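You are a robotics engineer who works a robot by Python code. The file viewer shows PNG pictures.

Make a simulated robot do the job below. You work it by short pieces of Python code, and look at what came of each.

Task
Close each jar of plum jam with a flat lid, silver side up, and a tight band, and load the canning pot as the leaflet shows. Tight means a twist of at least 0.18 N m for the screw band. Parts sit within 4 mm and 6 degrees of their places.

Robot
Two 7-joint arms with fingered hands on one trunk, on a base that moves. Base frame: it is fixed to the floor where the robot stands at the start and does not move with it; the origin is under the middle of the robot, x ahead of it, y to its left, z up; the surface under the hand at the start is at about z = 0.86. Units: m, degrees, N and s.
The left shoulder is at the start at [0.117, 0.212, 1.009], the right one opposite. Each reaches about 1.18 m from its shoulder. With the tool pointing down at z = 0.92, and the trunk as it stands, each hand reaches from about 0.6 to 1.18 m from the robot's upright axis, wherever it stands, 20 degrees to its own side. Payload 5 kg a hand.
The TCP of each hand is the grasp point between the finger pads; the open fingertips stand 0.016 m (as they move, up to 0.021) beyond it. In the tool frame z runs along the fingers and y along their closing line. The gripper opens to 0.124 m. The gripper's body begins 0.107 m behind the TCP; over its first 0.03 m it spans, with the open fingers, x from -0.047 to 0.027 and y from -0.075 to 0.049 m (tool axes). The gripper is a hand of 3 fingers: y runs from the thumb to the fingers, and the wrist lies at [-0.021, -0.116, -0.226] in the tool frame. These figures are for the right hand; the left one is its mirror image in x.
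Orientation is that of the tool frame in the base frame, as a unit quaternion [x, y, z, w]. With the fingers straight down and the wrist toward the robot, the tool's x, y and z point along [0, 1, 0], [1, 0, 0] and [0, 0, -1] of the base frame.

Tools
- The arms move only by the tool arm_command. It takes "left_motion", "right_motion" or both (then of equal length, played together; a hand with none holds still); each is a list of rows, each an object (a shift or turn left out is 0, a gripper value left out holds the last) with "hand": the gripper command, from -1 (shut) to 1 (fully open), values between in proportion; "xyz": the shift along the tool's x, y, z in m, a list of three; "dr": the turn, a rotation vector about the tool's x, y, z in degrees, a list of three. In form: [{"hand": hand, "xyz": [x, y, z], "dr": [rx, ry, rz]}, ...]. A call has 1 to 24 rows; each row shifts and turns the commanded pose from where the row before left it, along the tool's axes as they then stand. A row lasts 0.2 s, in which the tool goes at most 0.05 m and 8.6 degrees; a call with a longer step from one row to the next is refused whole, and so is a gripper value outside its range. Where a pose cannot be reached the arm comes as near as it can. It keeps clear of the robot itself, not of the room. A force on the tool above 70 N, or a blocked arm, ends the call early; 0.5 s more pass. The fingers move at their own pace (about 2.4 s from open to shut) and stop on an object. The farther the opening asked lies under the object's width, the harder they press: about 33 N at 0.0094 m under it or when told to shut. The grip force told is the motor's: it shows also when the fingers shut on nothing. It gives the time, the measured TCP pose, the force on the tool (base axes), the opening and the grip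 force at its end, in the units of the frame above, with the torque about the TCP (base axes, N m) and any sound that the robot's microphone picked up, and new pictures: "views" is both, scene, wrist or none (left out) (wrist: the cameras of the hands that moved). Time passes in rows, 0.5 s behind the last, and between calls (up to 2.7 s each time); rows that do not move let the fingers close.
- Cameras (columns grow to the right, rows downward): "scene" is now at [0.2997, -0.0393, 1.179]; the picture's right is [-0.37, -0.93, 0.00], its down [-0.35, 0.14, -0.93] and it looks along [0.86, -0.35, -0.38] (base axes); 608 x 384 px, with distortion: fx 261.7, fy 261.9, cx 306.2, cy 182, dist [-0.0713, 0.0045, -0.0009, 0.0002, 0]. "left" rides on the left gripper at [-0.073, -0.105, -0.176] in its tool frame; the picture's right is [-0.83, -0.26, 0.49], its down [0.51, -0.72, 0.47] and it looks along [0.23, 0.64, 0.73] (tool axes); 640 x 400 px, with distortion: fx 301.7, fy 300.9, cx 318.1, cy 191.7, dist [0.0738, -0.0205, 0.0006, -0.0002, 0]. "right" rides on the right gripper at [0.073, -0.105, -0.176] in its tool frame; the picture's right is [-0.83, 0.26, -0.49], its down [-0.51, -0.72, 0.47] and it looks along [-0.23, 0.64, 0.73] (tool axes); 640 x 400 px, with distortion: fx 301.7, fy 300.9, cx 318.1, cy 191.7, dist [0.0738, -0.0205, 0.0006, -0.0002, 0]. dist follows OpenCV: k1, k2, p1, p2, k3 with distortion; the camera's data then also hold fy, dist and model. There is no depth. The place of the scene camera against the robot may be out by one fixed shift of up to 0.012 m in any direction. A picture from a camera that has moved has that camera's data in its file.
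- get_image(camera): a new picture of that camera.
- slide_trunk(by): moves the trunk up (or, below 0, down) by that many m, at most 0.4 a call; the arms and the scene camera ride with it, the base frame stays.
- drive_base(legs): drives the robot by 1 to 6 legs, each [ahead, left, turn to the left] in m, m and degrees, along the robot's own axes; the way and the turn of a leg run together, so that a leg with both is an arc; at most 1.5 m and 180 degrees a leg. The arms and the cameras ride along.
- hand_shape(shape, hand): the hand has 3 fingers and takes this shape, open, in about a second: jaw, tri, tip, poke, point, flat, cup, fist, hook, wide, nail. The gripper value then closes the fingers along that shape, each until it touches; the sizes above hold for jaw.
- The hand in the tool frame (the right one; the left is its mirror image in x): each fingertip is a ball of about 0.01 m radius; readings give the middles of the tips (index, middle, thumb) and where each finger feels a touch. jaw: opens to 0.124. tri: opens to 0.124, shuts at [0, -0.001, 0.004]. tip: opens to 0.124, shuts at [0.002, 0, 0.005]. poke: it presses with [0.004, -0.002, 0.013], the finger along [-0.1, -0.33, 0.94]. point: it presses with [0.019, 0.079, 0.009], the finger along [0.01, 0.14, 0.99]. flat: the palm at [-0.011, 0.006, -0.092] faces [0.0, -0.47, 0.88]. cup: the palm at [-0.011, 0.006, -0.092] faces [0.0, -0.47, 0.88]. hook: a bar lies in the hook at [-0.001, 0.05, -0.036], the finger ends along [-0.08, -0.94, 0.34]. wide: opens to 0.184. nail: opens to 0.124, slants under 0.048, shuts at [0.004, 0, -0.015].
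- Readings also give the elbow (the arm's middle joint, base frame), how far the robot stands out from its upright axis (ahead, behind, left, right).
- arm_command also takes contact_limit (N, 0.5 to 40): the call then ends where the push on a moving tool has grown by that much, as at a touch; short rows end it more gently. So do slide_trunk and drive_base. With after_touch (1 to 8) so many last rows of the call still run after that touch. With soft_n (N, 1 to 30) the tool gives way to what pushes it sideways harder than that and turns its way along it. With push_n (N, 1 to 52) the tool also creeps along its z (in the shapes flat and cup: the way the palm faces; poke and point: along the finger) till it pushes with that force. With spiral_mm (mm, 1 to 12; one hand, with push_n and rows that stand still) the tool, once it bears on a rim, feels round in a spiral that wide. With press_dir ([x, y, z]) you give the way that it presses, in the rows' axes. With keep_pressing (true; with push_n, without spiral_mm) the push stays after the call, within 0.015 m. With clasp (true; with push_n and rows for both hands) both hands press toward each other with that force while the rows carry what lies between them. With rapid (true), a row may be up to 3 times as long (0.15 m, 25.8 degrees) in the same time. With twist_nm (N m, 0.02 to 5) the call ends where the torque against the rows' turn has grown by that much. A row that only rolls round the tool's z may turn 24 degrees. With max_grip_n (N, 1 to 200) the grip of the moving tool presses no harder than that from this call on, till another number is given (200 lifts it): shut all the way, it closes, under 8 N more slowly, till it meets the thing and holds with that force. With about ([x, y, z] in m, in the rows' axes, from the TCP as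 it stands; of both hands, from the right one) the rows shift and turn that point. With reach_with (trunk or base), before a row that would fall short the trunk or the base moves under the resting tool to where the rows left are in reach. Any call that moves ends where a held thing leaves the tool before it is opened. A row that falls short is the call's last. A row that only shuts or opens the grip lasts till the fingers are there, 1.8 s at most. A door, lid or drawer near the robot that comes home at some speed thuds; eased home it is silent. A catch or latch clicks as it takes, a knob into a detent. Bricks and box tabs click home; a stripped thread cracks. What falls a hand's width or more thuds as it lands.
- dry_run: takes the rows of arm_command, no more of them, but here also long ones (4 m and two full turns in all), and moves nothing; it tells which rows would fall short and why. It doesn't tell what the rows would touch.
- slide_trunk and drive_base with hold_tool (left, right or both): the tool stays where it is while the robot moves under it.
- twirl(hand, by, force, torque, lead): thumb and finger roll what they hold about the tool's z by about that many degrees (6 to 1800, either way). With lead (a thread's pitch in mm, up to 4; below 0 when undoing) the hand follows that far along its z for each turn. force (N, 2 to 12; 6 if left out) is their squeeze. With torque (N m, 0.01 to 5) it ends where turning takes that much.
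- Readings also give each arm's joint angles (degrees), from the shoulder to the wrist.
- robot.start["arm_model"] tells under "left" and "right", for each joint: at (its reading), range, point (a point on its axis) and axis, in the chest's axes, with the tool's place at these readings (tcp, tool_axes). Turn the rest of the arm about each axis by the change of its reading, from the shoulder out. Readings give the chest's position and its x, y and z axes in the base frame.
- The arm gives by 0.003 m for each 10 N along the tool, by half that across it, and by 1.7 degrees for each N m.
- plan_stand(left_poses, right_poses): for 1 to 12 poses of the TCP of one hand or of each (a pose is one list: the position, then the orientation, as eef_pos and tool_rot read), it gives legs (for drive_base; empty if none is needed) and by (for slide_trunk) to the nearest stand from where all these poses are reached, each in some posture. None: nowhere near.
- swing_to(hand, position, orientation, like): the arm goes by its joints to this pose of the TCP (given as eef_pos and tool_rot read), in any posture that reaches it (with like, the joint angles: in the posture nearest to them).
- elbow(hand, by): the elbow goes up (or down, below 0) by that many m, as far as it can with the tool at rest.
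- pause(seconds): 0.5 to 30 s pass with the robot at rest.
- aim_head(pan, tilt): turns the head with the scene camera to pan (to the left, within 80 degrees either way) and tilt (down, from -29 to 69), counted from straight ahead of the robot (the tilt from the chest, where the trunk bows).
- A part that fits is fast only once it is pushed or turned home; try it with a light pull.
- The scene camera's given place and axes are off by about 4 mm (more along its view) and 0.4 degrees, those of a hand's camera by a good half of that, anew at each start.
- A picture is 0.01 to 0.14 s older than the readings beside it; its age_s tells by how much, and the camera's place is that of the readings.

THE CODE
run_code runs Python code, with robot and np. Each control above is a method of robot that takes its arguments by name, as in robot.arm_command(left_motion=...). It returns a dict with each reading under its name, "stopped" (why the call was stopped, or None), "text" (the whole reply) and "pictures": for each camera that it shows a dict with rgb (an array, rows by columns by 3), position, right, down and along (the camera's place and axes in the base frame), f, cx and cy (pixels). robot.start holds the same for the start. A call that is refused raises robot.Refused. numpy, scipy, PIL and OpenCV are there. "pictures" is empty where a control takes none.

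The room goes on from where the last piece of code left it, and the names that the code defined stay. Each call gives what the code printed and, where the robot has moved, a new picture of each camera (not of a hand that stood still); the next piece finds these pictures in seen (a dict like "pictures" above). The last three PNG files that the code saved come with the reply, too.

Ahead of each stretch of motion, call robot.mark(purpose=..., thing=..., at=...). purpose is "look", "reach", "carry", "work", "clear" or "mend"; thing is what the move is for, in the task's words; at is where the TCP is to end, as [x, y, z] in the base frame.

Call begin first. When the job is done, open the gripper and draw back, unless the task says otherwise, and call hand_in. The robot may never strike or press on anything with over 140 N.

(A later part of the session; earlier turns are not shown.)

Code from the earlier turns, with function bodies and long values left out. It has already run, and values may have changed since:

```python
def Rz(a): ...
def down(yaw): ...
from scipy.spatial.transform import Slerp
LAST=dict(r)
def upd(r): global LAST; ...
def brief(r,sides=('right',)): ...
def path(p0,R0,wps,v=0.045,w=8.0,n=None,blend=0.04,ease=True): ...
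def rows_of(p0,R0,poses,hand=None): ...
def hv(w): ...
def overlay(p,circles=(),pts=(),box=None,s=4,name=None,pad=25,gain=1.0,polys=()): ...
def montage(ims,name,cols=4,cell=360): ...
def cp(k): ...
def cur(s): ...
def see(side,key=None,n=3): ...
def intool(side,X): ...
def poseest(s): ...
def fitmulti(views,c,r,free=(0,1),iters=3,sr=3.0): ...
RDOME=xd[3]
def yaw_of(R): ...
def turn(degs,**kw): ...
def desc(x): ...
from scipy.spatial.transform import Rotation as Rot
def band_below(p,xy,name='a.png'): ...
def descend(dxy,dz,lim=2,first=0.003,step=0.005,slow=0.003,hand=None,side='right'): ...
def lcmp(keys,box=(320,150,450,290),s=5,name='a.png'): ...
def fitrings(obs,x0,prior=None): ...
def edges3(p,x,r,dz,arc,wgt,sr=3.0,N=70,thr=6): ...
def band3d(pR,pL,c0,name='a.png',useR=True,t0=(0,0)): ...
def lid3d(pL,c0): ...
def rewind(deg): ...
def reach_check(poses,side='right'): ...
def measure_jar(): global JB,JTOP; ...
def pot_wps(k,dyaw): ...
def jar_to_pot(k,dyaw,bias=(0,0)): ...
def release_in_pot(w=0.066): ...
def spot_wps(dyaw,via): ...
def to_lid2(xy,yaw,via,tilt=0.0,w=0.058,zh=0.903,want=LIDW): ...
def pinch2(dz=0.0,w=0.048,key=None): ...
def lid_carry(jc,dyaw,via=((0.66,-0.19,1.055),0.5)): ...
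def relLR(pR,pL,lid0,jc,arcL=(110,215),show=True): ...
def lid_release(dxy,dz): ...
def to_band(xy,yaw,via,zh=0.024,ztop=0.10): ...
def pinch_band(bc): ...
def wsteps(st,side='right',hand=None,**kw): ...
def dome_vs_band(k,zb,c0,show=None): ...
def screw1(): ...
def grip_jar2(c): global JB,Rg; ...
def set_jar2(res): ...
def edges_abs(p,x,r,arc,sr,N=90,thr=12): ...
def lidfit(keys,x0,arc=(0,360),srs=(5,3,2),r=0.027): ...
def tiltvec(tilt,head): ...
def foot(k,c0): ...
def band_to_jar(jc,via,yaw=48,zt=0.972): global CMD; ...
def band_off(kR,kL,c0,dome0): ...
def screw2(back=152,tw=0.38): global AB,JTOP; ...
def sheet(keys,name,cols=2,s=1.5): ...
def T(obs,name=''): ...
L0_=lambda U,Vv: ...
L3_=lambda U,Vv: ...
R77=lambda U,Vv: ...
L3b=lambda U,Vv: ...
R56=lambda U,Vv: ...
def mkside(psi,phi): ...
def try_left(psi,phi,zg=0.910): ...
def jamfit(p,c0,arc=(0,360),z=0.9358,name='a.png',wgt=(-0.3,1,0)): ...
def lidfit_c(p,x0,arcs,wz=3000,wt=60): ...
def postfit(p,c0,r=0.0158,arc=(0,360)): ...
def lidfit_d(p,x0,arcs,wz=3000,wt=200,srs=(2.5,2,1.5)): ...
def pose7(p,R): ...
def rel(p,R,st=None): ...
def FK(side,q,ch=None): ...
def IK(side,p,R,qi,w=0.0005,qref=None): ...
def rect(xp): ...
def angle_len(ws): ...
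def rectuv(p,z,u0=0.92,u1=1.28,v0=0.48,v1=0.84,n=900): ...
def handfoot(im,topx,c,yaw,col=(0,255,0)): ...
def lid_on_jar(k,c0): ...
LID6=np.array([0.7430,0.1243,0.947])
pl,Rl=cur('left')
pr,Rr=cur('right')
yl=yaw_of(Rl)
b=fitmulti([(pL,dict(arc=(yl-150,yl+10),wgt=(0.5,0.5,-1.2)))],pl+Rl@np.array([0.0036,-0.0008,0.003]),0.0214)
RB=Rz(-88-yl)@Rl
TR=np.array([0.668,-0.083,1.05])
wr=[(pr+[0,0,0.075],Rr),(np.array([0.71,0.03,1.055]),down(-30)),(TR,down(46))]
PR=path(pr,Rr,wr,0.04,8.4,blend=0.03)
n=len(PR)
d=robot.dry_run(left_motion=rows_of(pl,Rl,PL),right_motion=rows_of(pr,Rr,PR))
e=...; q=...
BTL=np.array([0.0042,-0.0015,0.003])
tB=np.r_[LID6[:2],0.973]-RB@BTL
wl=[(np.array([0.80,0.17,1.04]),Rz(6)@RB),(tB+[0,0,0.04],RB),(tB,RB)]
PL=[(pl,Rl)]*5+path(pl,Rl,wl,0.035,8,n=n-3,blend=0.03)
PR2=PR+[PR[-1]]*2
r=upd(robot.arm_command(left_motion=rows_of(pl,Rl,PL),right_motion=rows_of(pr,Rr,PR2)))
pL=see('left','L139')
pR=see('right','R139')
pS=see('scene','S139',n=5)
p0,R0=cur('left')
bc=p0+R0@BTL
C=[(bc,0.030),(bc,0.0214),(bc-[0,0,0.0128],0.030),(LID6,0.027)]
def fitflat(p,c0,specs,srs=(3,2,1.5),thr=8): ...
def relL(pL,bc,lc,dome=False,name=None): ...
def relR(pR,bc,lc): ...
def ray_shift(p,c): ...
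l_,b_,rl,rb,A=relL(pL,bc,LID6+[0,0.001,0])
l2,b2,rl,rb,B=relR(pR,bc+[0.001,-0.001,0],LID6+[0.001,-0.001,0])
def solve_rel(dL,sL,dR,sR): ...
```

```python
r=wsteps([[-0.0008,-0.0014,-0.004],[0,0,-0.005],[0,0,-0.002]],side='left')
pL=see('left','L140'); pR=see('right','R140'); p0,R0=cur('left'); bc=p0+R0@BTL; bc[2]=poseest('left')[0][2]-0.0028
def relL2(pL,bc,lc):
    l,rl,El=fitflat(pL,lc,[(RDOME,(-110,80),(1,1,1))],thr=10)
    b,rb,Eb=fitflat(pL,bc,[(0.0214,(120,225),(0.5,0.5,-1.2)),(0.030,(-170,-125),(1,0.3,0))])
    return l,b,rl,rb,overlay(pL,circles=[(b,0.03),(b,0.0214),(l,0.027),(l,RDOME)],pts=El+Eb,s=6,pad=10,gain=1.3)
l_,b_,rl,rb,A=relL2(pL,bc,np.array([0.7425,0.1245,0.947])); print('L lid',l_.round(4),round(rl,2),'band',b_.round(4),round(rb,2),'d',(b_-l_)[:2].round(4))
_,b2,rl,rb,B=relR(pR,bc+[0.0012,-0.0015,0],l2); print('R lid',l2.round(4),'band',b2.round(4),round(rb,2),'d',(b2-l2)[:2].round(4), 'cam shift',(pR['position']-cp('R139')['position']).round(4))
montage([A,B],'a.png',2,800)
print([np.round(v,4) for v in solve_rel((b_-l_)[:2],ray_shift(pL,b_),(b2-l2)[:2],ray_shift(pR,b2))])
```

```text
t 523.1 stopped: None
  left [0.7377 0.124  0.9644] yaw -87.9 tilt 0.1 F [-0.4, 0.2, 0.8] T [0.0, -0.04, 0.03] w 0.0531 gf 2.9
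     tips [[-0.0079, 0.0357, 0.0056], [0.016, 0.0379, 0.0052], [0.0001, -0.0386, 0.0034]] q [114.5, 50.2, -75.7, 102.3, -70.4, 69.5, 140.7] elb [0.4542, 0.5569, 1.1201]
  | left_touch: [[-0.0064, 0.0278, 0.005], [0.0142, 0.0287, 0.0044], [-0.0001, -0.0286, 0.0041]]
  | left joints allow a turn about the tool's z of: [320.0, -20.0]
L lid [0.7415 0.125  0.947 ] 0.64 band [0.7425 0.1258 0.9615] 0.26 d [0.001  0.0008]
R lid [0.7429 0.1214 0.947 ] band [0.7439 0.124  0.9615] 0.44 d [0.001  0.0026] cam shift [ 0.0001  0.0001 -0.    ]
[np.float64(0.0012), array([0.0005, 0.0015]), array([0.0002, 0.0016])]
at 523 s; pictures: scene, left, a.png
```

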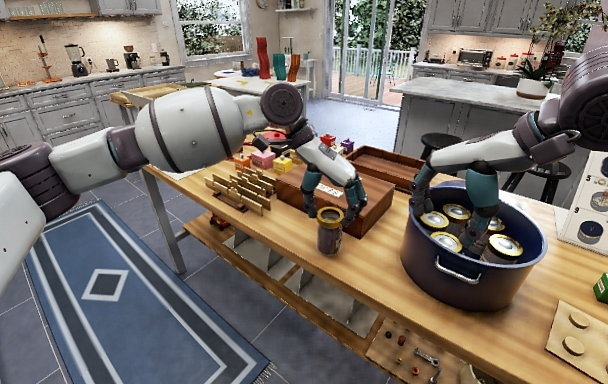

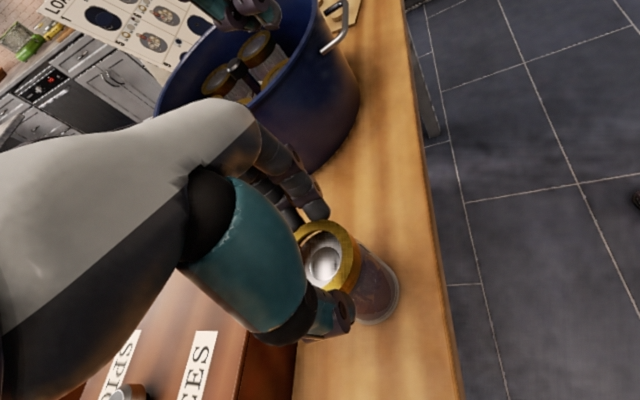

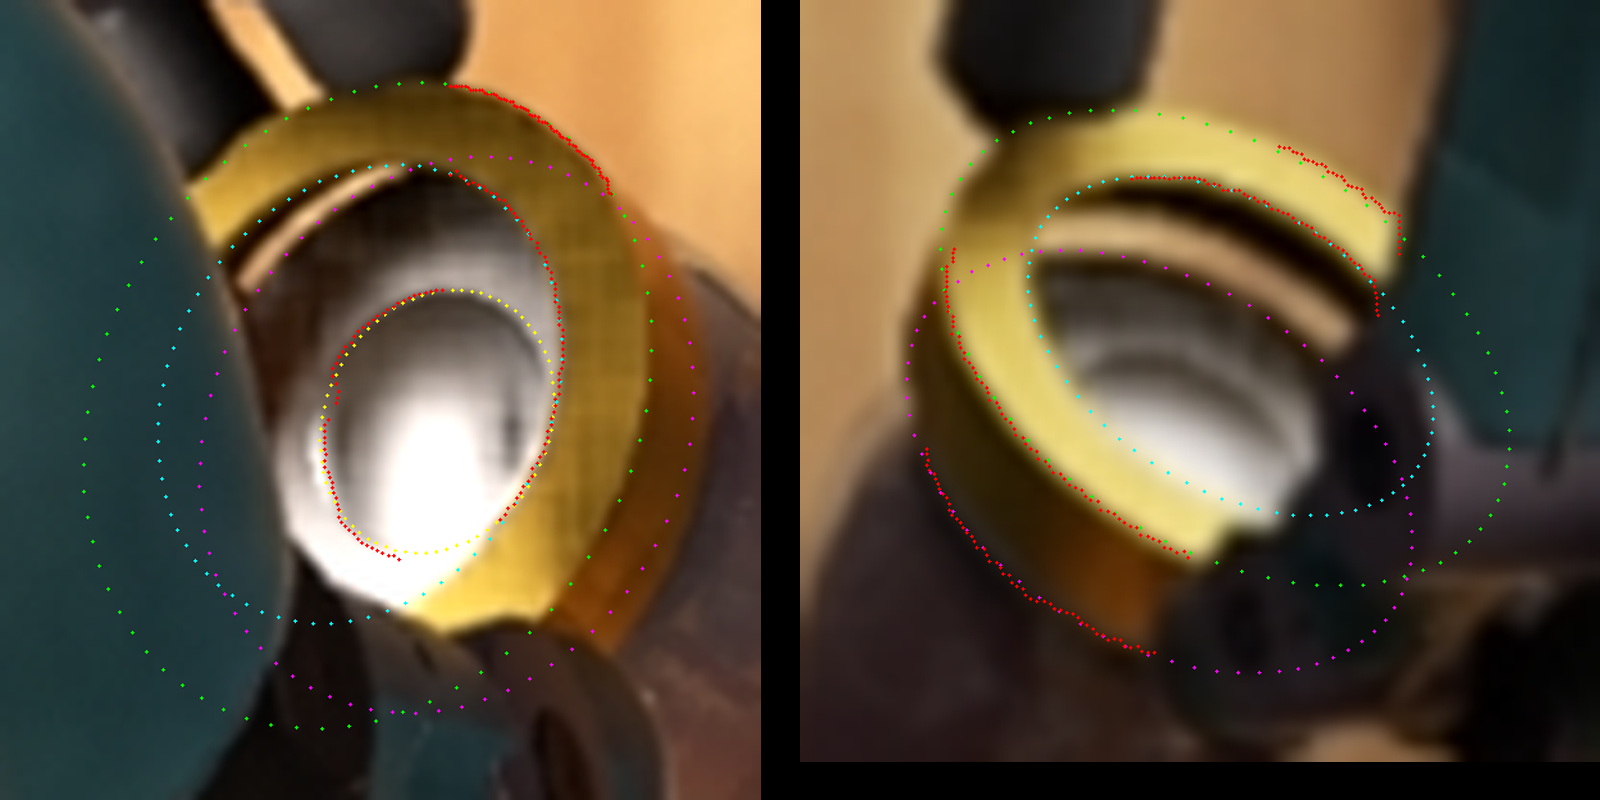

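```python
r=wsteps([[-0.0003,-0.0011,-0.0012]],side='left')
def band_rel(key):
    pL=see('left','L'+key); pR=see('right','R'+key); p0,R0=cur('left'); bc=p0+R0@BTL; bc[2]=poseest('left')[0][2]-0.002
    l_,b_,rl,rb,A=relL2(pL,bc,np.array([0.7418,0.125,0.947])); _,b2,rl2,rb2,B=relR(pR,bc+[0.0006,-0.0022,0],l2); montage([A,B],'a.png',2,800)
    o=solve_rel((b_-l_)[:2],ray_shift(pL,b_),(b2-l2)[:2],ray_shift(pR,b2)); print('z',round(bc[2]+o[0],4),'dL',o[1].round(4),'dR',o[2].round(4),np.round([rl,rb,rb2],2)); return bc[2]+o[0],(o[1]+o[2])/2
zb,db=band_rel('141')
if np.linalg.norm(db)<0.0009:
    r=wsteps([[-db[0]*0.5,-db[1]*0.5,-0.001],[0,0,-0.002],[0,0,-0.002],[0,0,-0.0015],[0,0,-0.0015],[0,0,-0.001]],side='left',contact_limit=2)
    zb,db=band_rel('142')
```

```text
t 523.6 stopped: None
  left [0.7378 0.123  0.9636] yaw -87.9 tilt 0.1 F [0.0, 0.2, 1.0] T [-0.02, -0.01, -0.01] w 0.0531 gf 2.9
     tips [[-0.0079, 0.0357, 0.0056], [0.016, 0.0379, 0.0052], [0.0001, -0.0386, 0.0034]] q [114.5, 50.0, -75.7, 102.4, -70.5, 69.4, 140.9] elb [0.4571, 0.5591, 1.121]
  | left_touch: [[-0.0058, 0.028, 0.0045], [0.0132, 0.0292, 0.0051], [0.0002, -0.0288, 0.0042]]
  | left joints allow a turn about the tool's z of: [320.0, -20.0]
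z 0.9616 dL [ 0.0005 -0.0008] dR [ 0.0001 -0.0007] [0.57 0.29 0.45]
t 525.0 stopped: None
  left [0.7369 0.1215 0.9551] yaw -87.9 tilt 0.2 F [-0.3, 1.5, 0.4] T [0.0, 0.01, -0.01] w 0.0531 gf 2.8
     tips [[-0.0079, 0.0357, 0.0056], [0.016, 0.0379, 0.0052], [-0.0004, -0.039, 0.004]] q [113.9, 50.1, -75.9, 102.5, -70.9, 68.9, 140.6] elb [0.4524, 0.5574, 1.119]
  | left_touch: [[-0.0056, 0.0275, 0.005], [0.0124, 0.0287, 0.0047], [-0.0003, -0.0294, 0.0041]]
  | left joints allow a turn about the tool's z of: [320.0, -20.0]
z 0.9533 dL [0.     0.0005] dR [-0.0001  0.0006] [0.52 0.26 0.3 ]
at 525 s; pictures: scene, left, a.png
```

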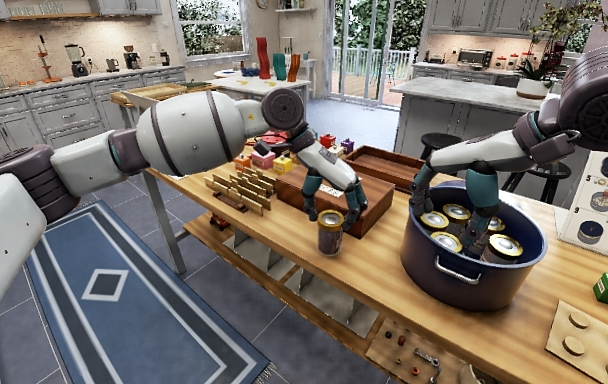

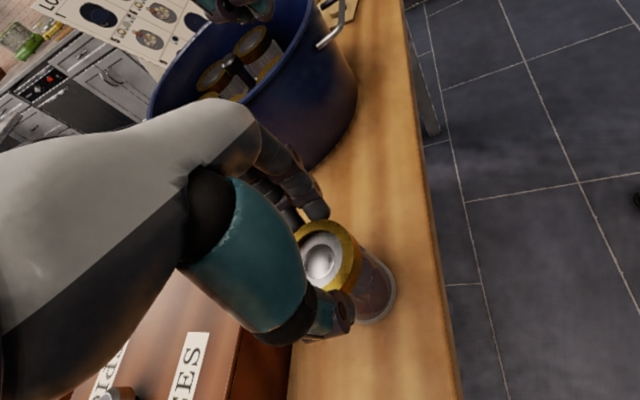

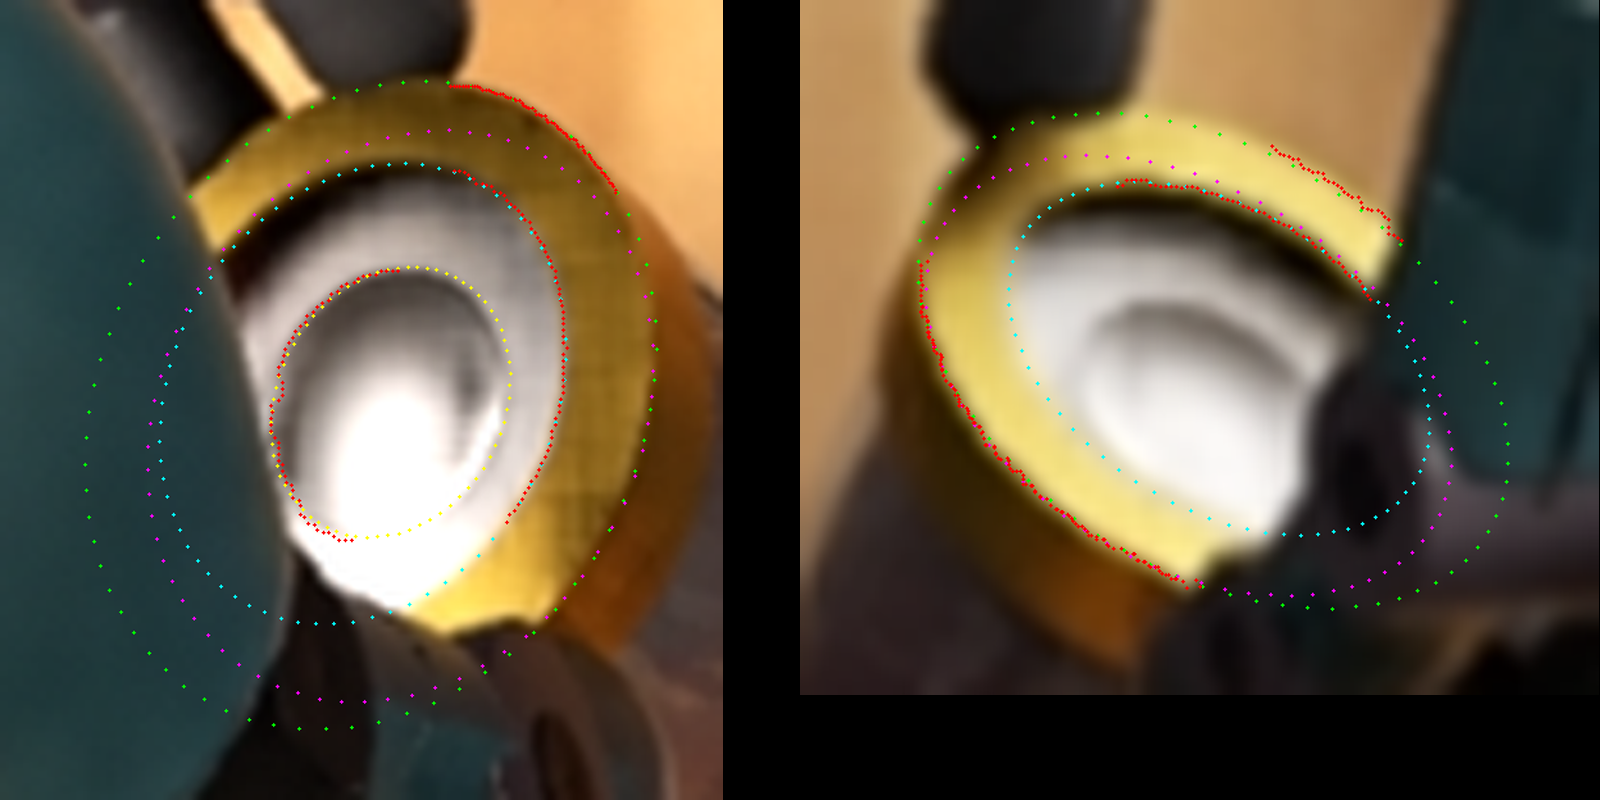

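```python
pl,Rl=cur('left'); q0=np.array(LAST['left_joint angles']); RV=mkside(-66.3,13); tv=np.array([0.7418,0.1282,0.8942])
pre=tv-0.055*RV[:,2]+[0,0,0.004]
for qi in ([100,50,-70,120,-70,-15,140],[70,50,-45,120,-20,-25,130],[49,50,-31,120,18,-26,116]):
    q,e=IK('left',tv,RV,np.array(qi,float),w=0.002); print(q.round(0),round(e,2),FK('left',q)[2][3].round(2))
qa,_=IK('left',pl+[0,0,0.045],Rl,q0,w=0.002); qb,_=IK('left',pre,RV,np.array([85,55,-60,120,-45,-20,135.]),w=0.002); print(qa.round(0),qb.round(0))
for s in np.linspace(0,1,6):
    a_,b_,_=FK('left',qa+(qb-qa)*s); print(a_.round(3),'z',b_[:,2].round(2),'y',b_[:,1].round(2))
print(np.degrees(Rot.from_matrix(Rl.T@RV).magnitude()))
```

```text
[ 75.  66. -69. 125. -21. -28. 170.] 0.03 [0.28 0.64 1.  ]
[ 56.  61. -45. 125.  -5. -26. 146.] 0.01 [0.25 0.61 0.93]
[ 43.  51. -28. 125.  16. -27. 118.] 0.01 [0.21 0.57 0.86]
[117.  50. -74. 102. -69.  72. 142.] [ 65.  73. -57. 127. -20. -23. 170.]
[0.739 0.123 1.   ] z [-0. -0. -1.] y [ 0.04 -1.    0.  ]
[0.71  0.073 0.98 ] z [-0.12 -0.37 -0.92] y [ 0.26 -0.91  0.34]
[0.699 0.053 0.982] z [-0.15 -0.68 -0.72] y [ 0.55 -0.66  0.51]
[0.706 0.067 0.981] z [-0.06 -0.87 -0.48] y [ 0.81 -0.32  0.49]
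[0.719 0.111 0.959] z [ 0.14 -0.95 -0.29] y [0.96 0.05 0.29]
[0.72  0.177 0.911] z [ 0.39 -0.89 -0.23] y [0.92 0.4  0.  ]
127.67543989332032
at 525 s; pictures: none, as the robot has not moved
```

```python
def vise_path(psi,bend):
    RV=mkside(psi,13); tv=np.r_[0.7418,0.1250,0.8945]-RV@np.array([0,-0.002,0.0032]); tv[2]=0.8942
    pre=tv-0.06*RV[:,2]+[0,0,0.008]
    sl=Slerp([0,1],Rot.from_matrix([Rl,RV])); Rm=Rz(bend)@sl(0.55).as_matrix()
    return [(pl+[0,0.002,0.04],Rl),(np.array([0.728,0.175,0.995]),Rm),(pre,RV),(tv,RV)],tv,RV
for psi,bend in ((-66.3,0),(-66.3,-15),(-66.3,-30),(-78,0),(-78,-15),(-78,-30)):
    wl,tv,RV=vise_path(psi,bend); ps=path(pl,Rl,wl,0.03,8.4,blend=0.02)
    rows=rows_of(pl,Rl,ps)
    if len(rows)>24: ps=path(pl,Rl,wl,0.04,10,blend=0.02); rows=rows_of(pl,Rl,ps)
    d=robot.dry_run(left_motion=rows); print(psi,bend,len(rows),d['text'].split('\n')[0][:230])
    q=q0.copy(); out=[]
    for i,(a_,b_) in enumerate(ps):
        q,e=IK('left',a_,b_,q,w=0.002)
        if i%5==4 or i==len(ps)-1: out.append((q[[2,4,5,6]].round(0).astype(int).tolist()))
    print('   ',out,round(e,1))
```

```text
-66.3 0 19 every row is in reach
    [[-71, -61, 57, 154], [-79, -47, 26, 170], [-74, -25, -11, 170], [-64, -18, -28, 166]] 0.0
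-66.3 -15 20 every row is in reach
    [[-71, -56, 62, 149], [-67, -38, 39, 159], [-65, -26, -1, 167], [-63, -18, -27, 166]] 0.0
-66.3 -30 20 every row is in reach
    [[-70, -50, 68, 145], [-67, -30, 46, 153], [-58, -16, 3, 157], [-56, -13, -27, 159]] 0.0
-78 0 18 every row is in reach
    [[-71, -59, 59, 154], [-70, -45, 33, 170], [-65, -22, 0, 170], [-67, -18, -10, 167]] 0.0
-78 -15 19 every row is in reach
    [[-71, -54, 65, 149], [-68, -36, 45, 159], [-65, -21, 8, 166], [-66, -17, -10, 166]] 0.0
-78 -30 19 every row is in reach
    [[-71, -49, 72, 144], [-68, -30, 53, 154], [-65, -15, 11, 160], [-64, -12, -10, 160]] 0.0
at 525 s; pictures: scene
```

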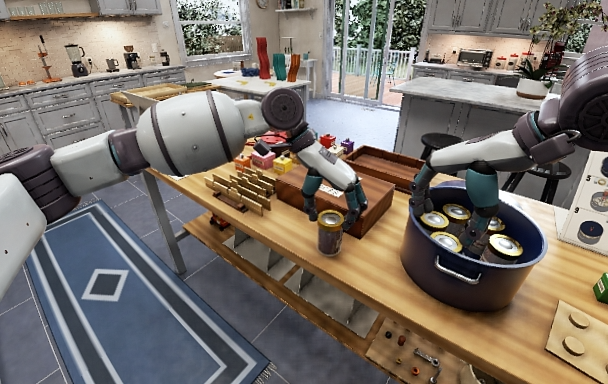

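```python
wl,tv,RV=vise_path(-66.3,-20); ps=path(pl,Rl,wl,0.03,8.4,blend=0.015)
# clearance of the left fingers from the jar along the way
pts_=np.array([[-0.009,0.052,0.005],[0.016,0.052,0.005],[0,-0.053,0.004],[-0.009,0.062,-0.012],[0.016,0.062,-0.012],[0,-0.058,-0.02],[-0.009,0.066,-0.04],[0.016,0.066,-0.04],[0,-0.055,-0.06]])
cl=[]
for a_,b_ in ps:
    X=a_+pts_@b_.T; dr=np.maximum(np.linalg.norm(X[:,:2]-[0.7418,0.125],axis=1)-0.030,0); dzz=np.maximum(X[:,2]-0.955,0); cl.append(round(float((np.hypot(dr,dzz)-0.011).min()),3))
print(cl, 'lowest',min((a_+pts_@b_.T)[:,2].min() for a_,b_ in ps).round(3))
pr,Rr=cur('right'); RS=down(48); tS=np.r_[0.7425,0.1240,0.985]-RS@np.array([-0.004,-0.0007,0])
n=len(ps); PR=[(pr,Rr)]*(n-9)+path(pr,Rr,[(tS+[-0.01,-0.04,0.05],RS),(tS,RS)],0.04,8,n=9,blend=0.03)
rl_=[{'hand':hv(0.085)}]+rows_of(pl,Rl,ps); rr_=[{'xyz':[0,0,0]}]+rows_of(pr,Rr,PR); rr_[n-8]['hand']=hv(0.074)
d=robot.dry_run(left_motion=rl_,right_motion=rr_); print(len(rl_),d['text'][:300])
if 'every row is in reach' in d['text'] and min(cl)>0.005:
    robot.mark(purpose='clear',thing='screw band',at=(pl+[0,0,0.04]).tolist())
    r=upd(robot.arm_command(left_motion=rl_[:1])); brief(r,('left',))
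    zb,db=band_rel('143')
```

```text
[0.013, 0.031, 0.031, 0.031, 0.032, 0.033, 0.034, 0.034, 0.031, 0.023, 0.017, 0.015, 0.016, 0.015, 0.019, 0.026, 0.032, 0.024, 0.012, 0.01] lowest 0.877
21 every row is in reach
left fingertips at the last pose, as now bent (base frame): [[0.777, 0.136, 0.901], [0.775, 0.141, 0.877], [0.707, 0.108, 0.893]]
right fingertips at the last pose, as now bent (base frame): [[0.762, 0.163, 0.98], [0.78, 0.147, 0.981], [0.709, 0.092, 0.981]]
t 526.6 stopped: None
  left [0.7373 0.1213 0.9546] yaw -87.9 tilt 0.2 F [0.0, 0.0, -0.8] T [-0.03, 0.02, 0.0] w 0.0863 gf 0.0
     tips [[-0.0079, 0.0512, 0.0044], [0.0151, 0.0516, 0.005], [0.0, -0.0532, 0.0041]] q [113.8, 50.1, -75.9, 102.4, -70.9, 68.9, 140.6] elb [0.4557, 0.558, 1.1181]
  | left_mean force: [-0.36, -0.01, 0.13]
  | right_mean force: [0.24, -0.08, 0.02]
  | left joints allow a turn about the tool's z of: [320.0, -20.0]
z 0.9534 dL [-0.0002  0.0006] dR [-0.0005  0.0006] [0.54 0.26 0.37]
at 527 s; pictures: scene, left, a.png
```

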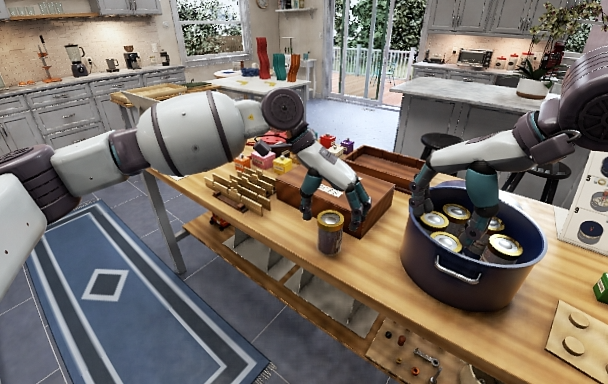

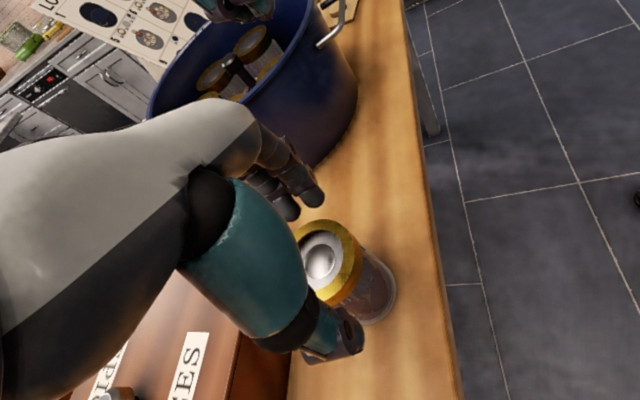

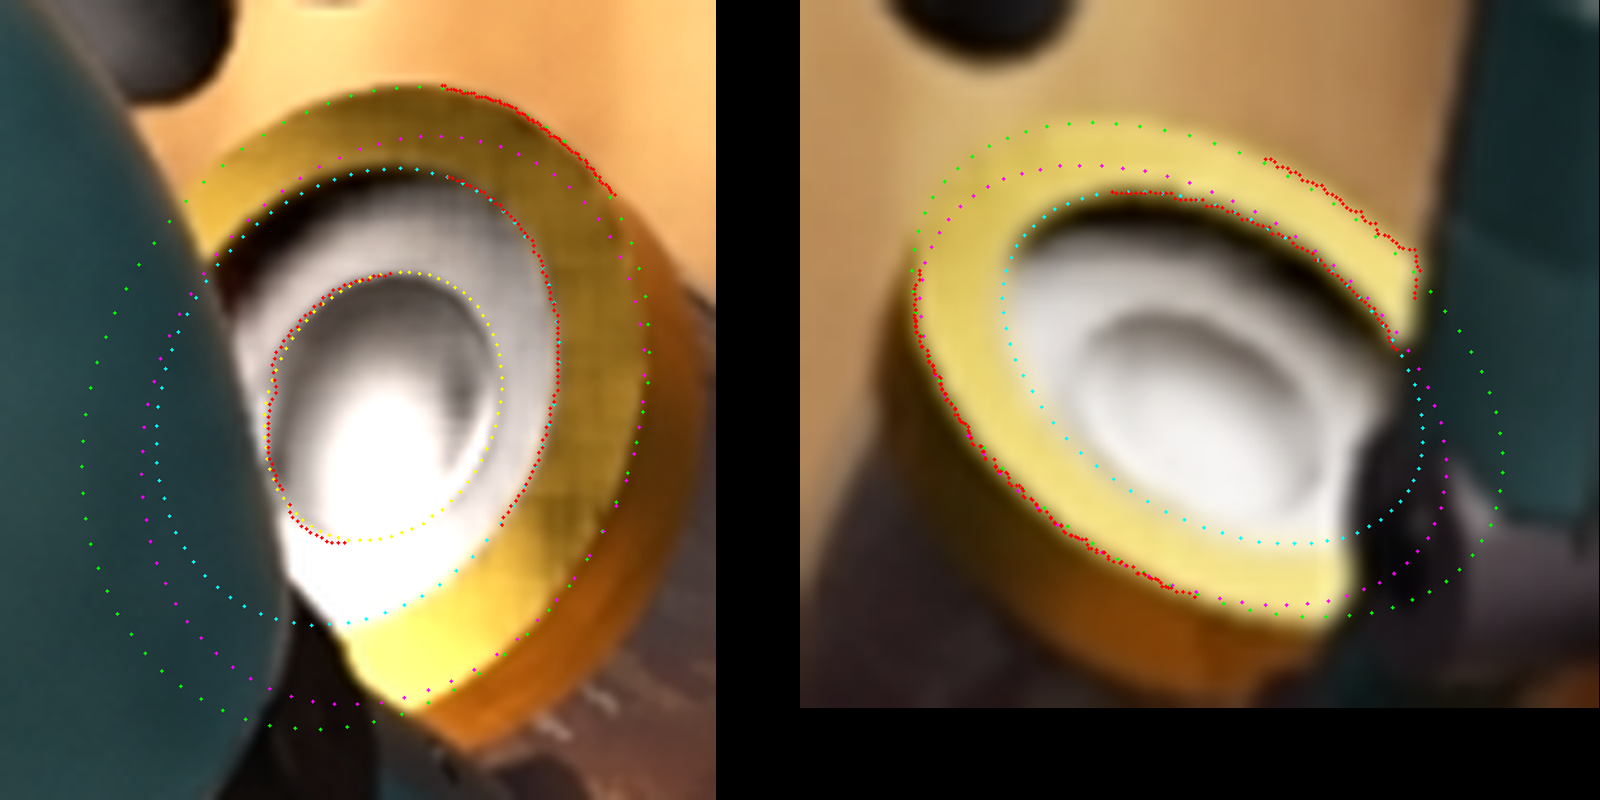

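```python
pl,Rl=cur('left'); wl,tv,RV=vise_path(-66.3,-20)
wl[1]=(np.array([0.722,0.19,0.997]),wl[1][1]); wl[2]=(tv-0.072*RV[:,2]+[0,0,0.008],RV); wl[3]=(tv+[0,0,0.0015],RV)
ps=path(pl,Rl,wl,0.028,8.4,blend=0.014)
cl=[]
for a_,b_ in ps:
    X=a_+pts_@b_.T; dr=np.maximum(np.linalg.norm(X[:,:2]-[0.7418,0.125],axis=1)-0.030,0); dzz=np.maximum(X[:,2]-0.955,0); cl.append(round(float((np.hypot(dr,dzz)-0.011).min()),3))
print(cl)
pr,Rr=cur('right'); n=len(ps); PR=[(pr,Rr)]*(n-9)+path(pr,Rr,[(tS+[-0.01,-0.04,0.05],RS),(tS,RS)],0.04,8,n=9,blend=0.03)
rl_=rows_of(pl,Rl,ps); rr_=rows_of(pr,Rr,PR); rr_[n-8]['hand']=hv(0.074)
d=robot.dry_run(left_motion=rl_,right_motion=rr_); print(len(rl_),d['text'][:100])
if 'every row is in reach' in d['text']:
    robot.mark(purpose='reach',thing='jar of plum jam (left hand, to hold it) and its screw band (right hand)',at=tv.tolist())
    r=upd(robot.arm_command(left_motion=rl_,right_motion=rr_)); brief(r,('left','right'))
    pL=see('left','L144'); pR=see('right','R144')
    xb=band3d(pR,pL,np.array([0.742,0.1245,0.954])); print('in left',intool('left',np.r_[xb[:2],0.8945]).round(4),'in right',intool('right',xb[:3]).round(4))
    print('res L',(wl[3][0]-poseest('left')[0]).round(4),'res R',(tS-poseest('right')[0]).round(4))
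```

```text
[0.012, 0.03, 0.03, 0.031, 0.033, 0.034, 0.035, 0.036, 0.035, 0.029, 0.024, 0.023, 0.024, 0.023, 0.026, 0.032, 0.039, 0.039, 0.022, 0.011, 0.01]
21 every row is in reach
left fingertips at the last pose, as now bent (base frame): [[0.791, 0.142, 0.
t 531.3 stopped: None
  left [0.7423 0.1263 0.8953] yaw 23.8 tilt 76.7 F [-0.6, 0.3, 0.0] T [-0.05, -0.01, 0.03] w 0.0866 gf 0.1
     tips [[-0.0079, 0.0512, 0.0044], [0.0151, 0.0516, 0.005], [0.0, -0.0532, 0.0041]] q [56.7, 60.6, -46.1, 125.2, -4.9, -26.4, 146.4] elb [0.2514, 0.6161, 0.9362]
  right [0.7394 0.1234 0.9848] yaw 48.3 tilt 0.4 F [-0.6, 0.6, -0.2] T [0.0, -0.02, 0.01] w 0.0717 gf 0.1
     tips [[0.0077, 0.0472, 0.0042], [-0.0156, 0.0456, 0.0041], [-0.0005, -0.0473, 0.0031]] q [140.9, 26.7, -105.9, 107.6, -99.8, 47.0, -139.4] elb [0.5512, -0.3941, 1.2914]
  | left joints allow a turn about the tool's z of: [360.0, -170.0]
  | right joints allow a turn about the tool's z of: [350.0, -20.0]
[70, 70, 70] 0.29 ('centre', array([0.7411, 0.1228, 0.954 ]), 'tilt 0.3 downhill heading 62.1', 'low z 0.9538 high z 0.9542')
bottom centre [0.7411 0.1227 0.9412]
in left [ 0.0002 -0.0034  0.0036] in right [-0.0033  0.0006  0.0314]
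res L [-0.0002  0.0019  0.0003] res R [ 0.0012  0.0034 -0.0001]
at 531 s; pictures: scene, right, left, a.png
```

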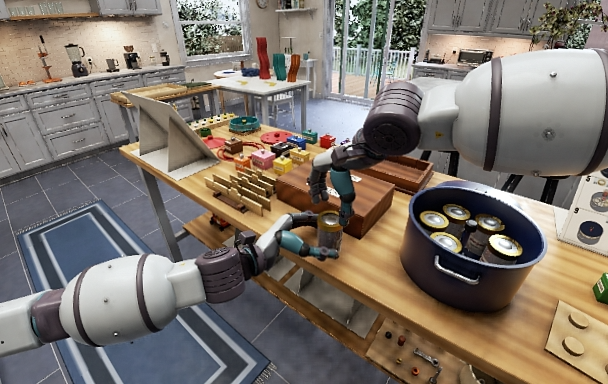

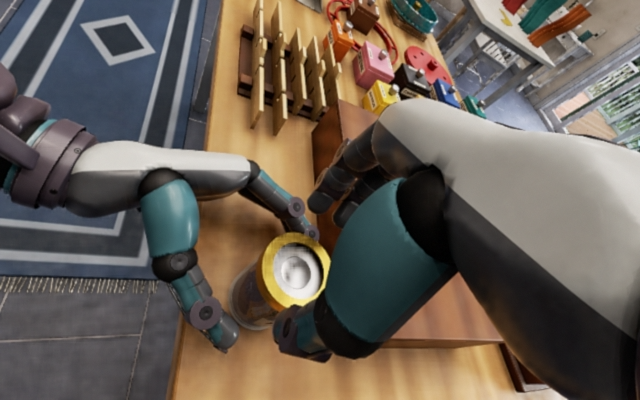

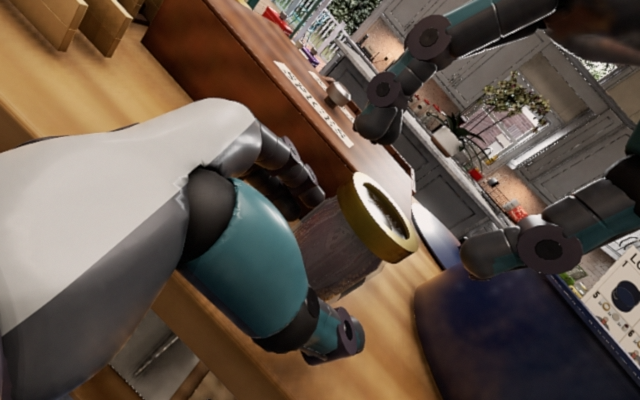

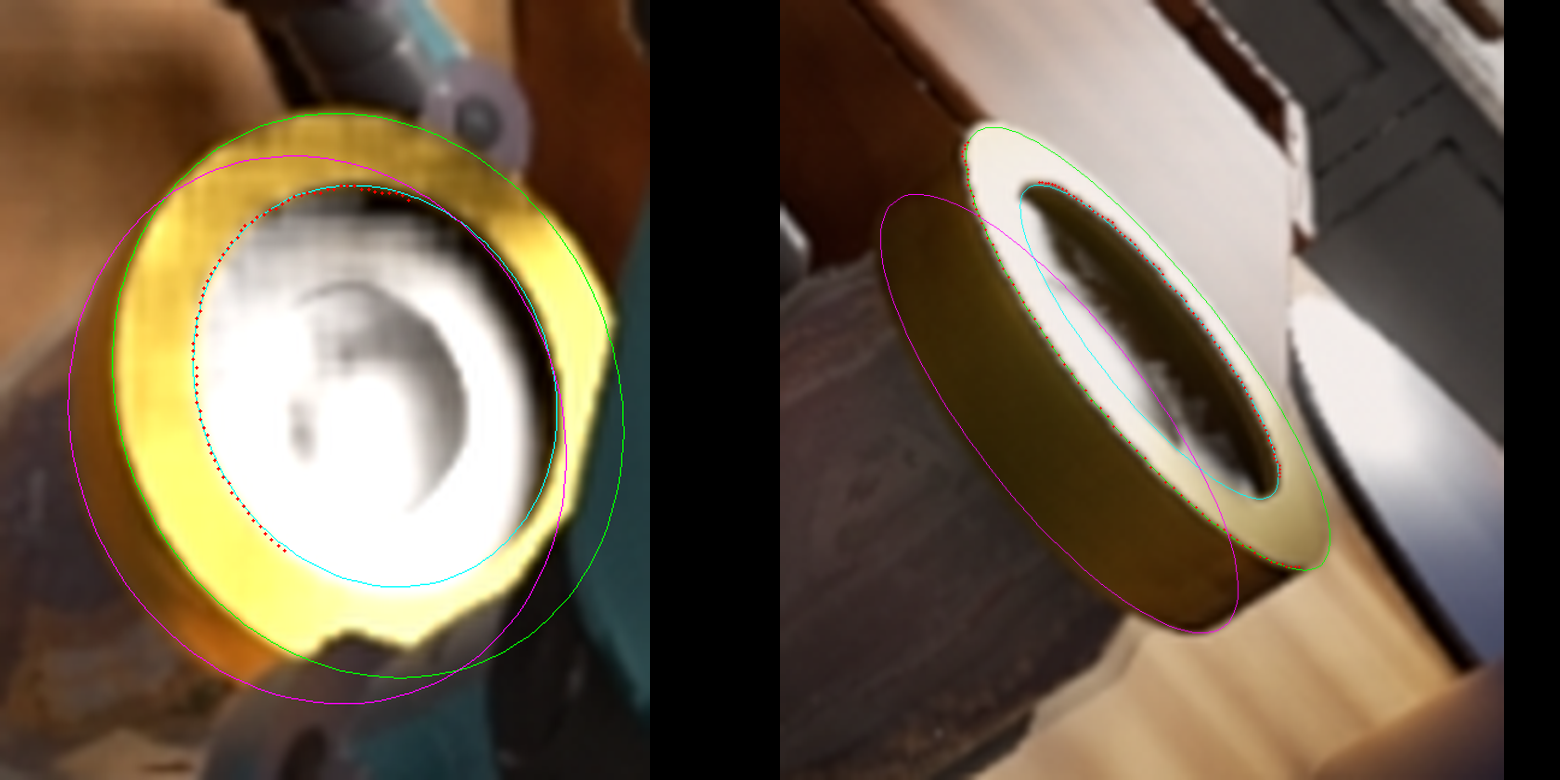

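```python
pr,Rr=cur('right'); pe=poseest('right')[0]; dz=pe[2]-0.9505
robot.mark(purpose='reach',thing='screw band',at=[float(pe[0]),float(pe[1]),0.9505])
fr=[0.1,0.2,0.25,0.2,0.15,0.1]
rr_=[{'xyz':(Rr.T@np.array([0,0,-dz*f])+(np.array([0,-0.0007,0]) if i==0 else 0)).tolist()} for i,f in enumerate(fr)]+[{'xyz':[0,0,0]}]*2
rl_=[{'hand':-1,'xyz':[0.0008,-0.0008,0]}]+[{'xyz':[0,0,0]}]*7
r=upd(robot.arm_command(left_motion=rl_,right_motion=rr_,max_grip_n=14)); brief(r,('left','right'))
pL=see('left','L145'); pR=see('right','R145')
xb=band3d(pR,pL,xb[:3]); tt=intool('right',xb[:3]); print('in right',tt.round(4))
```

```text
t 533.4 stopped: None
  left [0.7408 0.1262 0.8963] yaw 23.8 tilt 76.7 F [1.0, 0.4, 0.2] T [0.01, 0.03, -0.03] w 0.052 gf 14.3
     tips [[-0.0097, 0.0341, 0.0051], [0.016, 0.0351, 0.0052], [0.0004, -0.0389, 0.0037]] q [56.6, 60.6, -46.1, 125.3, -4.9, -26.5, 146.4] elb [0.2514, 0.6161, 0.9362]
  right [0.7387 0.1255 0.9504] yaw 48.2 tilt 0.6 F [0.0, 0.5, -0.5] T [0.01, -0.02, 0.02] w 0.0717 gf 0.1
     tips [[0.0077, 0.0472, 0.0042], [-0.0156, 0.0456, 0.0041], [-0.0005, -0.0473, 0.0031]] q [138.2, 26.3, -107.0, 107.8, -104.2, 45.7, -137.2] elb [0.5531, -0.3914, 1.2717]
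  | left_mean force: [0.54, 0.29, -0.05]
  | left_touch: [[-0.0089, 0.0276, 0.0041], [0.0148, 0.0273, 0.0058], [0.0001, -0.0308, 0.0054]]
  | right_mean force: [-0.05, -0.01, 0.02]
  | left joints allow a turn about the tool's z of: [360.0, -170.0]
  | right joints allow a turn about the tool's z of: [350.0, -20.0]
[69, 70, 70] 0.52 ('centre', array([0.7391, 0.1218, 0.9552]), 'tilt 0.5 downhill heading 37.6', 'low z 0.9550 high z 0.9555')
bottom centre [0.739  0.1217 0.9424]
in right [-0.003  -0.0025 -0.0062]
at 533 s; pictures: scene, right, left, a.png
```

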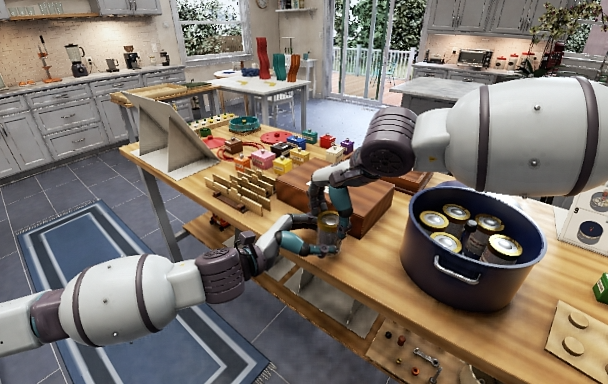

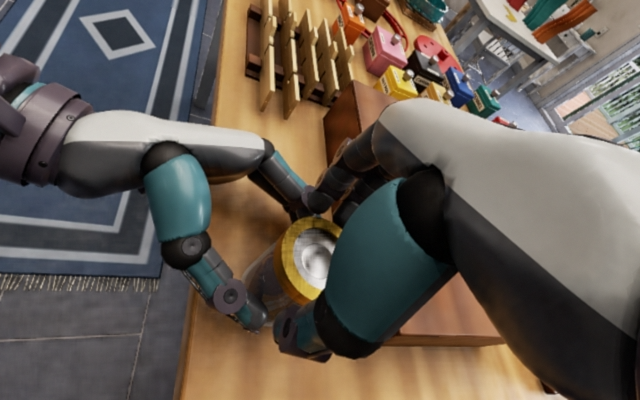

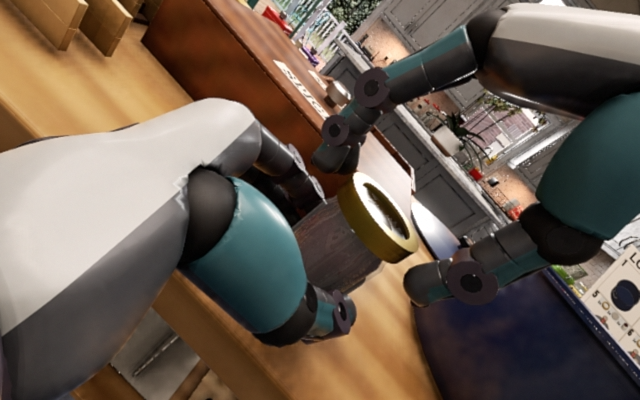

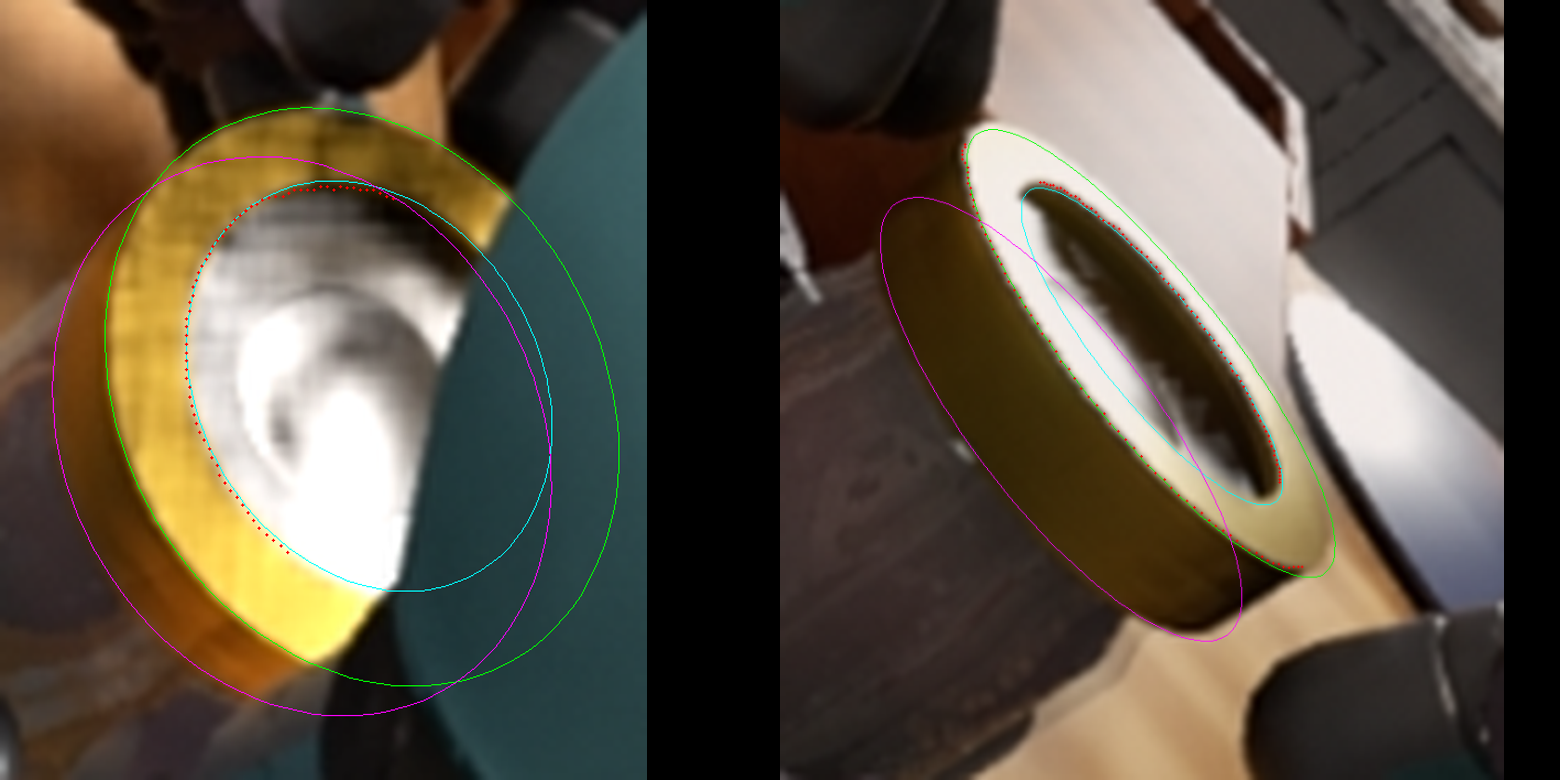

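```python
AB=[-0.0038,-0.0008,0.005]
p0,R0=poseest('right'); robot.mark(purpose='work',thing='screw band',at=[float(p0[0]),float(p0[1]),0.947])
r=upd(robot.arm_command(right_motion=[{'hand':-1}],max_grip_n=14)); brief(r,('right','left'))
if abs(r['right_gripper_width']-0.052)<0.004 and np.linalg.norm(r['right_wrist_force'])<8:
    r=turn([6,14]+[20]*12+[16,16,14,14,12,6],push_n=3,twist_nm=0.2)
```

```text
t 535.5 stopped: None
  right [0.7388 0.1256 0.9504] yaw 48.2 tilt 0.6 F [-0.3, 0.8, 0.6] T [-0.01, 0.04, 0.02] w 0.0519 gf 13.9
     tips [[0.009, 0.0342, 0.0055], [-0.016, 0.0351, 0.0038], [0.0, -0.0386, 0.0026]] q [138.2, 26.3, -107.0, 107.8, -104.1, 45.7, -137.3] elb [0.5531, -0.3914, 1.2717]
  left [0.7409 0.1263 0.8963] yaw 23.8 tilt 76.7 F [0.1, 0.2, 0.0] T [0.0, 0.02, 0.0] w 0.0505 gf 14.4
     tips [[-0.0097, 0.0341, 0.0051], [0.016, 0.0351, 0.0052], [0.0004, -0.0389, 0.0037]] q [56.6, 60.6, -46.1, 125.4, -4.9, -26.6, 146.4] elb [0.2514, 0.6161, 0.9362]
  | left_mean force: [0.33, 0.02, -0.05]
  | left_touch: [[-0.0094, 0.0274, 0.0045], [0.0147, 0.0278, 0.0071], [-0.0004, -0.0311, 0.0048]]
  | right_mean force: [0.01, 0.21, -0.08]
  | right_touch: [[0.0068, 0.0282, 0.0057], [-0.014, 0.0271, 0.0039], [0.0002, -0.0306, 0.0031]]
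  | right joints allow a turn about the tool's z of: [350.0, -20.0]
t 540.6 stopped: None
  right [0.7371 0.1239 0.9461] yaw 70.1 tilt 0.4 F [0.4, 0.1, 2.1] T [-0.08, 0.04, 0.04] w 0.0515 gf 14.0
     tips [[0.009, 0.0342, 0.0055], [-0.0156, 0.0339, 0.0041], [0.0003, -0.0391, 0.004]] q [151.8, 19.8, -126.7, 102.4, -60.6, 24.3, 173.6] elb [0.5352, -0.347, 1.3672]
  left [0.7403 0.1273 0.8952] yaw 23.7 tilt 76.7 F [-0.5, 0.3, -0.7] T [-0.01, -0.02, -0.02] w 0.0502 gf 13.7
     tips [[-0.0085, 0.0337, 0.0054], [0.016, 0.0351, 0.0052], [0.0004, -0.0406, 0.0042]] q [56.6, 60.6, -46.1, 125.3, -5.0, -26.4, 146.4] elb [0.2519, 0.6174, 0.9355]
  | left_touch: [[-0.0085, 0.0274, 0.0041], [0.0149, 0.0267, 0.0065], [-0.001, -0.0315, 0.005]]
  | right_touch: [[0.0065, 0.0281, 0.0038], [-0.0128, 0.0272, 0.0047], [0.0012, -0.031, 0.0048]]
  | right joints allow a turn about the tool's z of: [10.0, -350.0]
axis [0.7405 0.1218 0.9408]
at 541 s; pictures: scene, right
```

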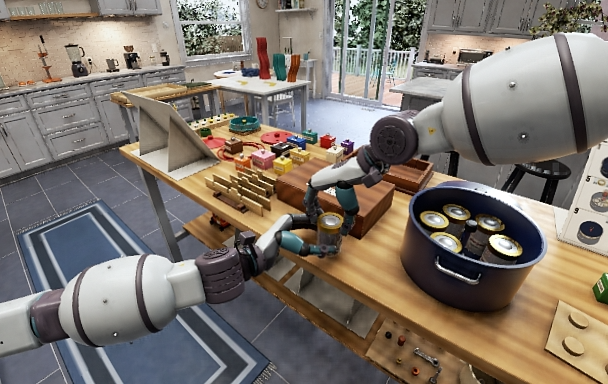

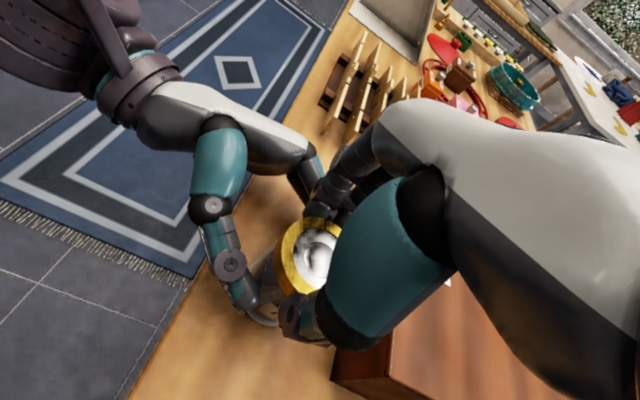

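```python
r=screw2(296,tw=0.40)
```

```text
t 545.7 stopped: None
  right [0.7398 0.1267 0.9448] yaw 6.1 tilt 0.1 F [-0.5, -0.3, 0.2] T [0.02, -0.01, -0.03] w 0.0718 gf 0.0
     tips [[0.009, 0.0458, 0.0051], [-0.016, 0.0475, 0.0048], [-0.0009, -0.0481, 0.0039]] q [145.0, 16.9, -113.4, 110.0, -114.3, 66.3, -84.2] elb [0.5649, -0.3198, 1.3263]
  | left_touch: [[-0.0079, 0.0266, 0.0043], [0.0144, 0.0276, 0.0057], [0.0007, -0.032, 0.0054]]
  | right joints allow a turn about the tool's z of: [310.0, -60.0]
axis [0.7394 0.1223 0.94  ]
in tool [-0.0029 -0.0006 -0.0043] 0.13
t 547.5 stopped: None
  right [0.7401 0.1266 0.9456] yaw 6.0 tilt 0.3 F [0.1, 0.0, -0.6] T [0.02, 0.0, 0.02] w 0.0505 gf 13.4
     tips [[0.0083, 0.0338, 0.0049], [-0.0159, 0.0345, 0.0054], [0.0006, -0.0383, 0.0036]] q [145.0, 16.8, -113.4, 110.0, -114.4, 66.3, -84.0] elb [0.564, -0.3165, 1.3268]
  | left_touch: [[-0.0084, 0.0265, 0.0039], [0.0148, 0.0267, 0.0059], [-0.0003, -0.032, 0.0051]]
  | right_touch: [[0.0058, 0.0273, 0.0053], [-0.0131, 0.0296, 0.0047], [-0.0001, -0.0303, 0.0045]]
  | right joints allow a turn about the tool's z of: [310.0, -60.0]
t 551.1 stopped: stopped in row 15 (right hand): the torque grew by the amount asked; the commanded pose is now the measured one
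  right [0.7425 0.1186 0.9436] yaw -128.8 tilt 0.3 F [1.3, -0.3, 0.2] T [-0.05, 0.01, 0.38] w 0.0496 gf 13.8
     tips [[0.0083, 0.0338, 0.0049], [-0.0159, 0.0345, 0.0054], [-0.0022, -0.0386, 0.004]] q [134.0, -1.5, -106.9, 68.5, -62.7, 114.2, 16.6] elb [0.5949, -0.1621, 1.2468]
  left [0.74   0.1259 0.8971] yaw 22.6 tilt 76.6 F [-1.5, -0.4, 0.3] T [0.02, 0.07, -0.34] w 0.051 gf 13.9
     tips [[-0.0085, 0.0337, 0.0054], [0.016, 0.0351, 0.0052], [0.0013, -0.0393, 0.0025]] q [57.5, 61.3, -47.0, 125.1, -4.1, -25.1, 146.4] elb [0.2553, 0.6173, 0.9405]
  | left_touch: [[-0.0086, 0.0269, 0.0041], [0.0151, 0.027, 0.0069], [-0.0001, -0.032, 0.0051]]
  | right_touch: [[0.0057, 0.0268, 0.0052], [-0.0146, 0.0278, 0.0047], [-0.0029, -0.0303, 0.0042]]
  | right joints allow a turn about the tool's z of: [170.0, -190.0]
  | stopped in row 15 (right hand): the torque grew by the amount asked; the commanded pose is now the measured one
axis [0.7401 0.1219 0.9394]
at 551 s; pictures: scene, right, b.png
```

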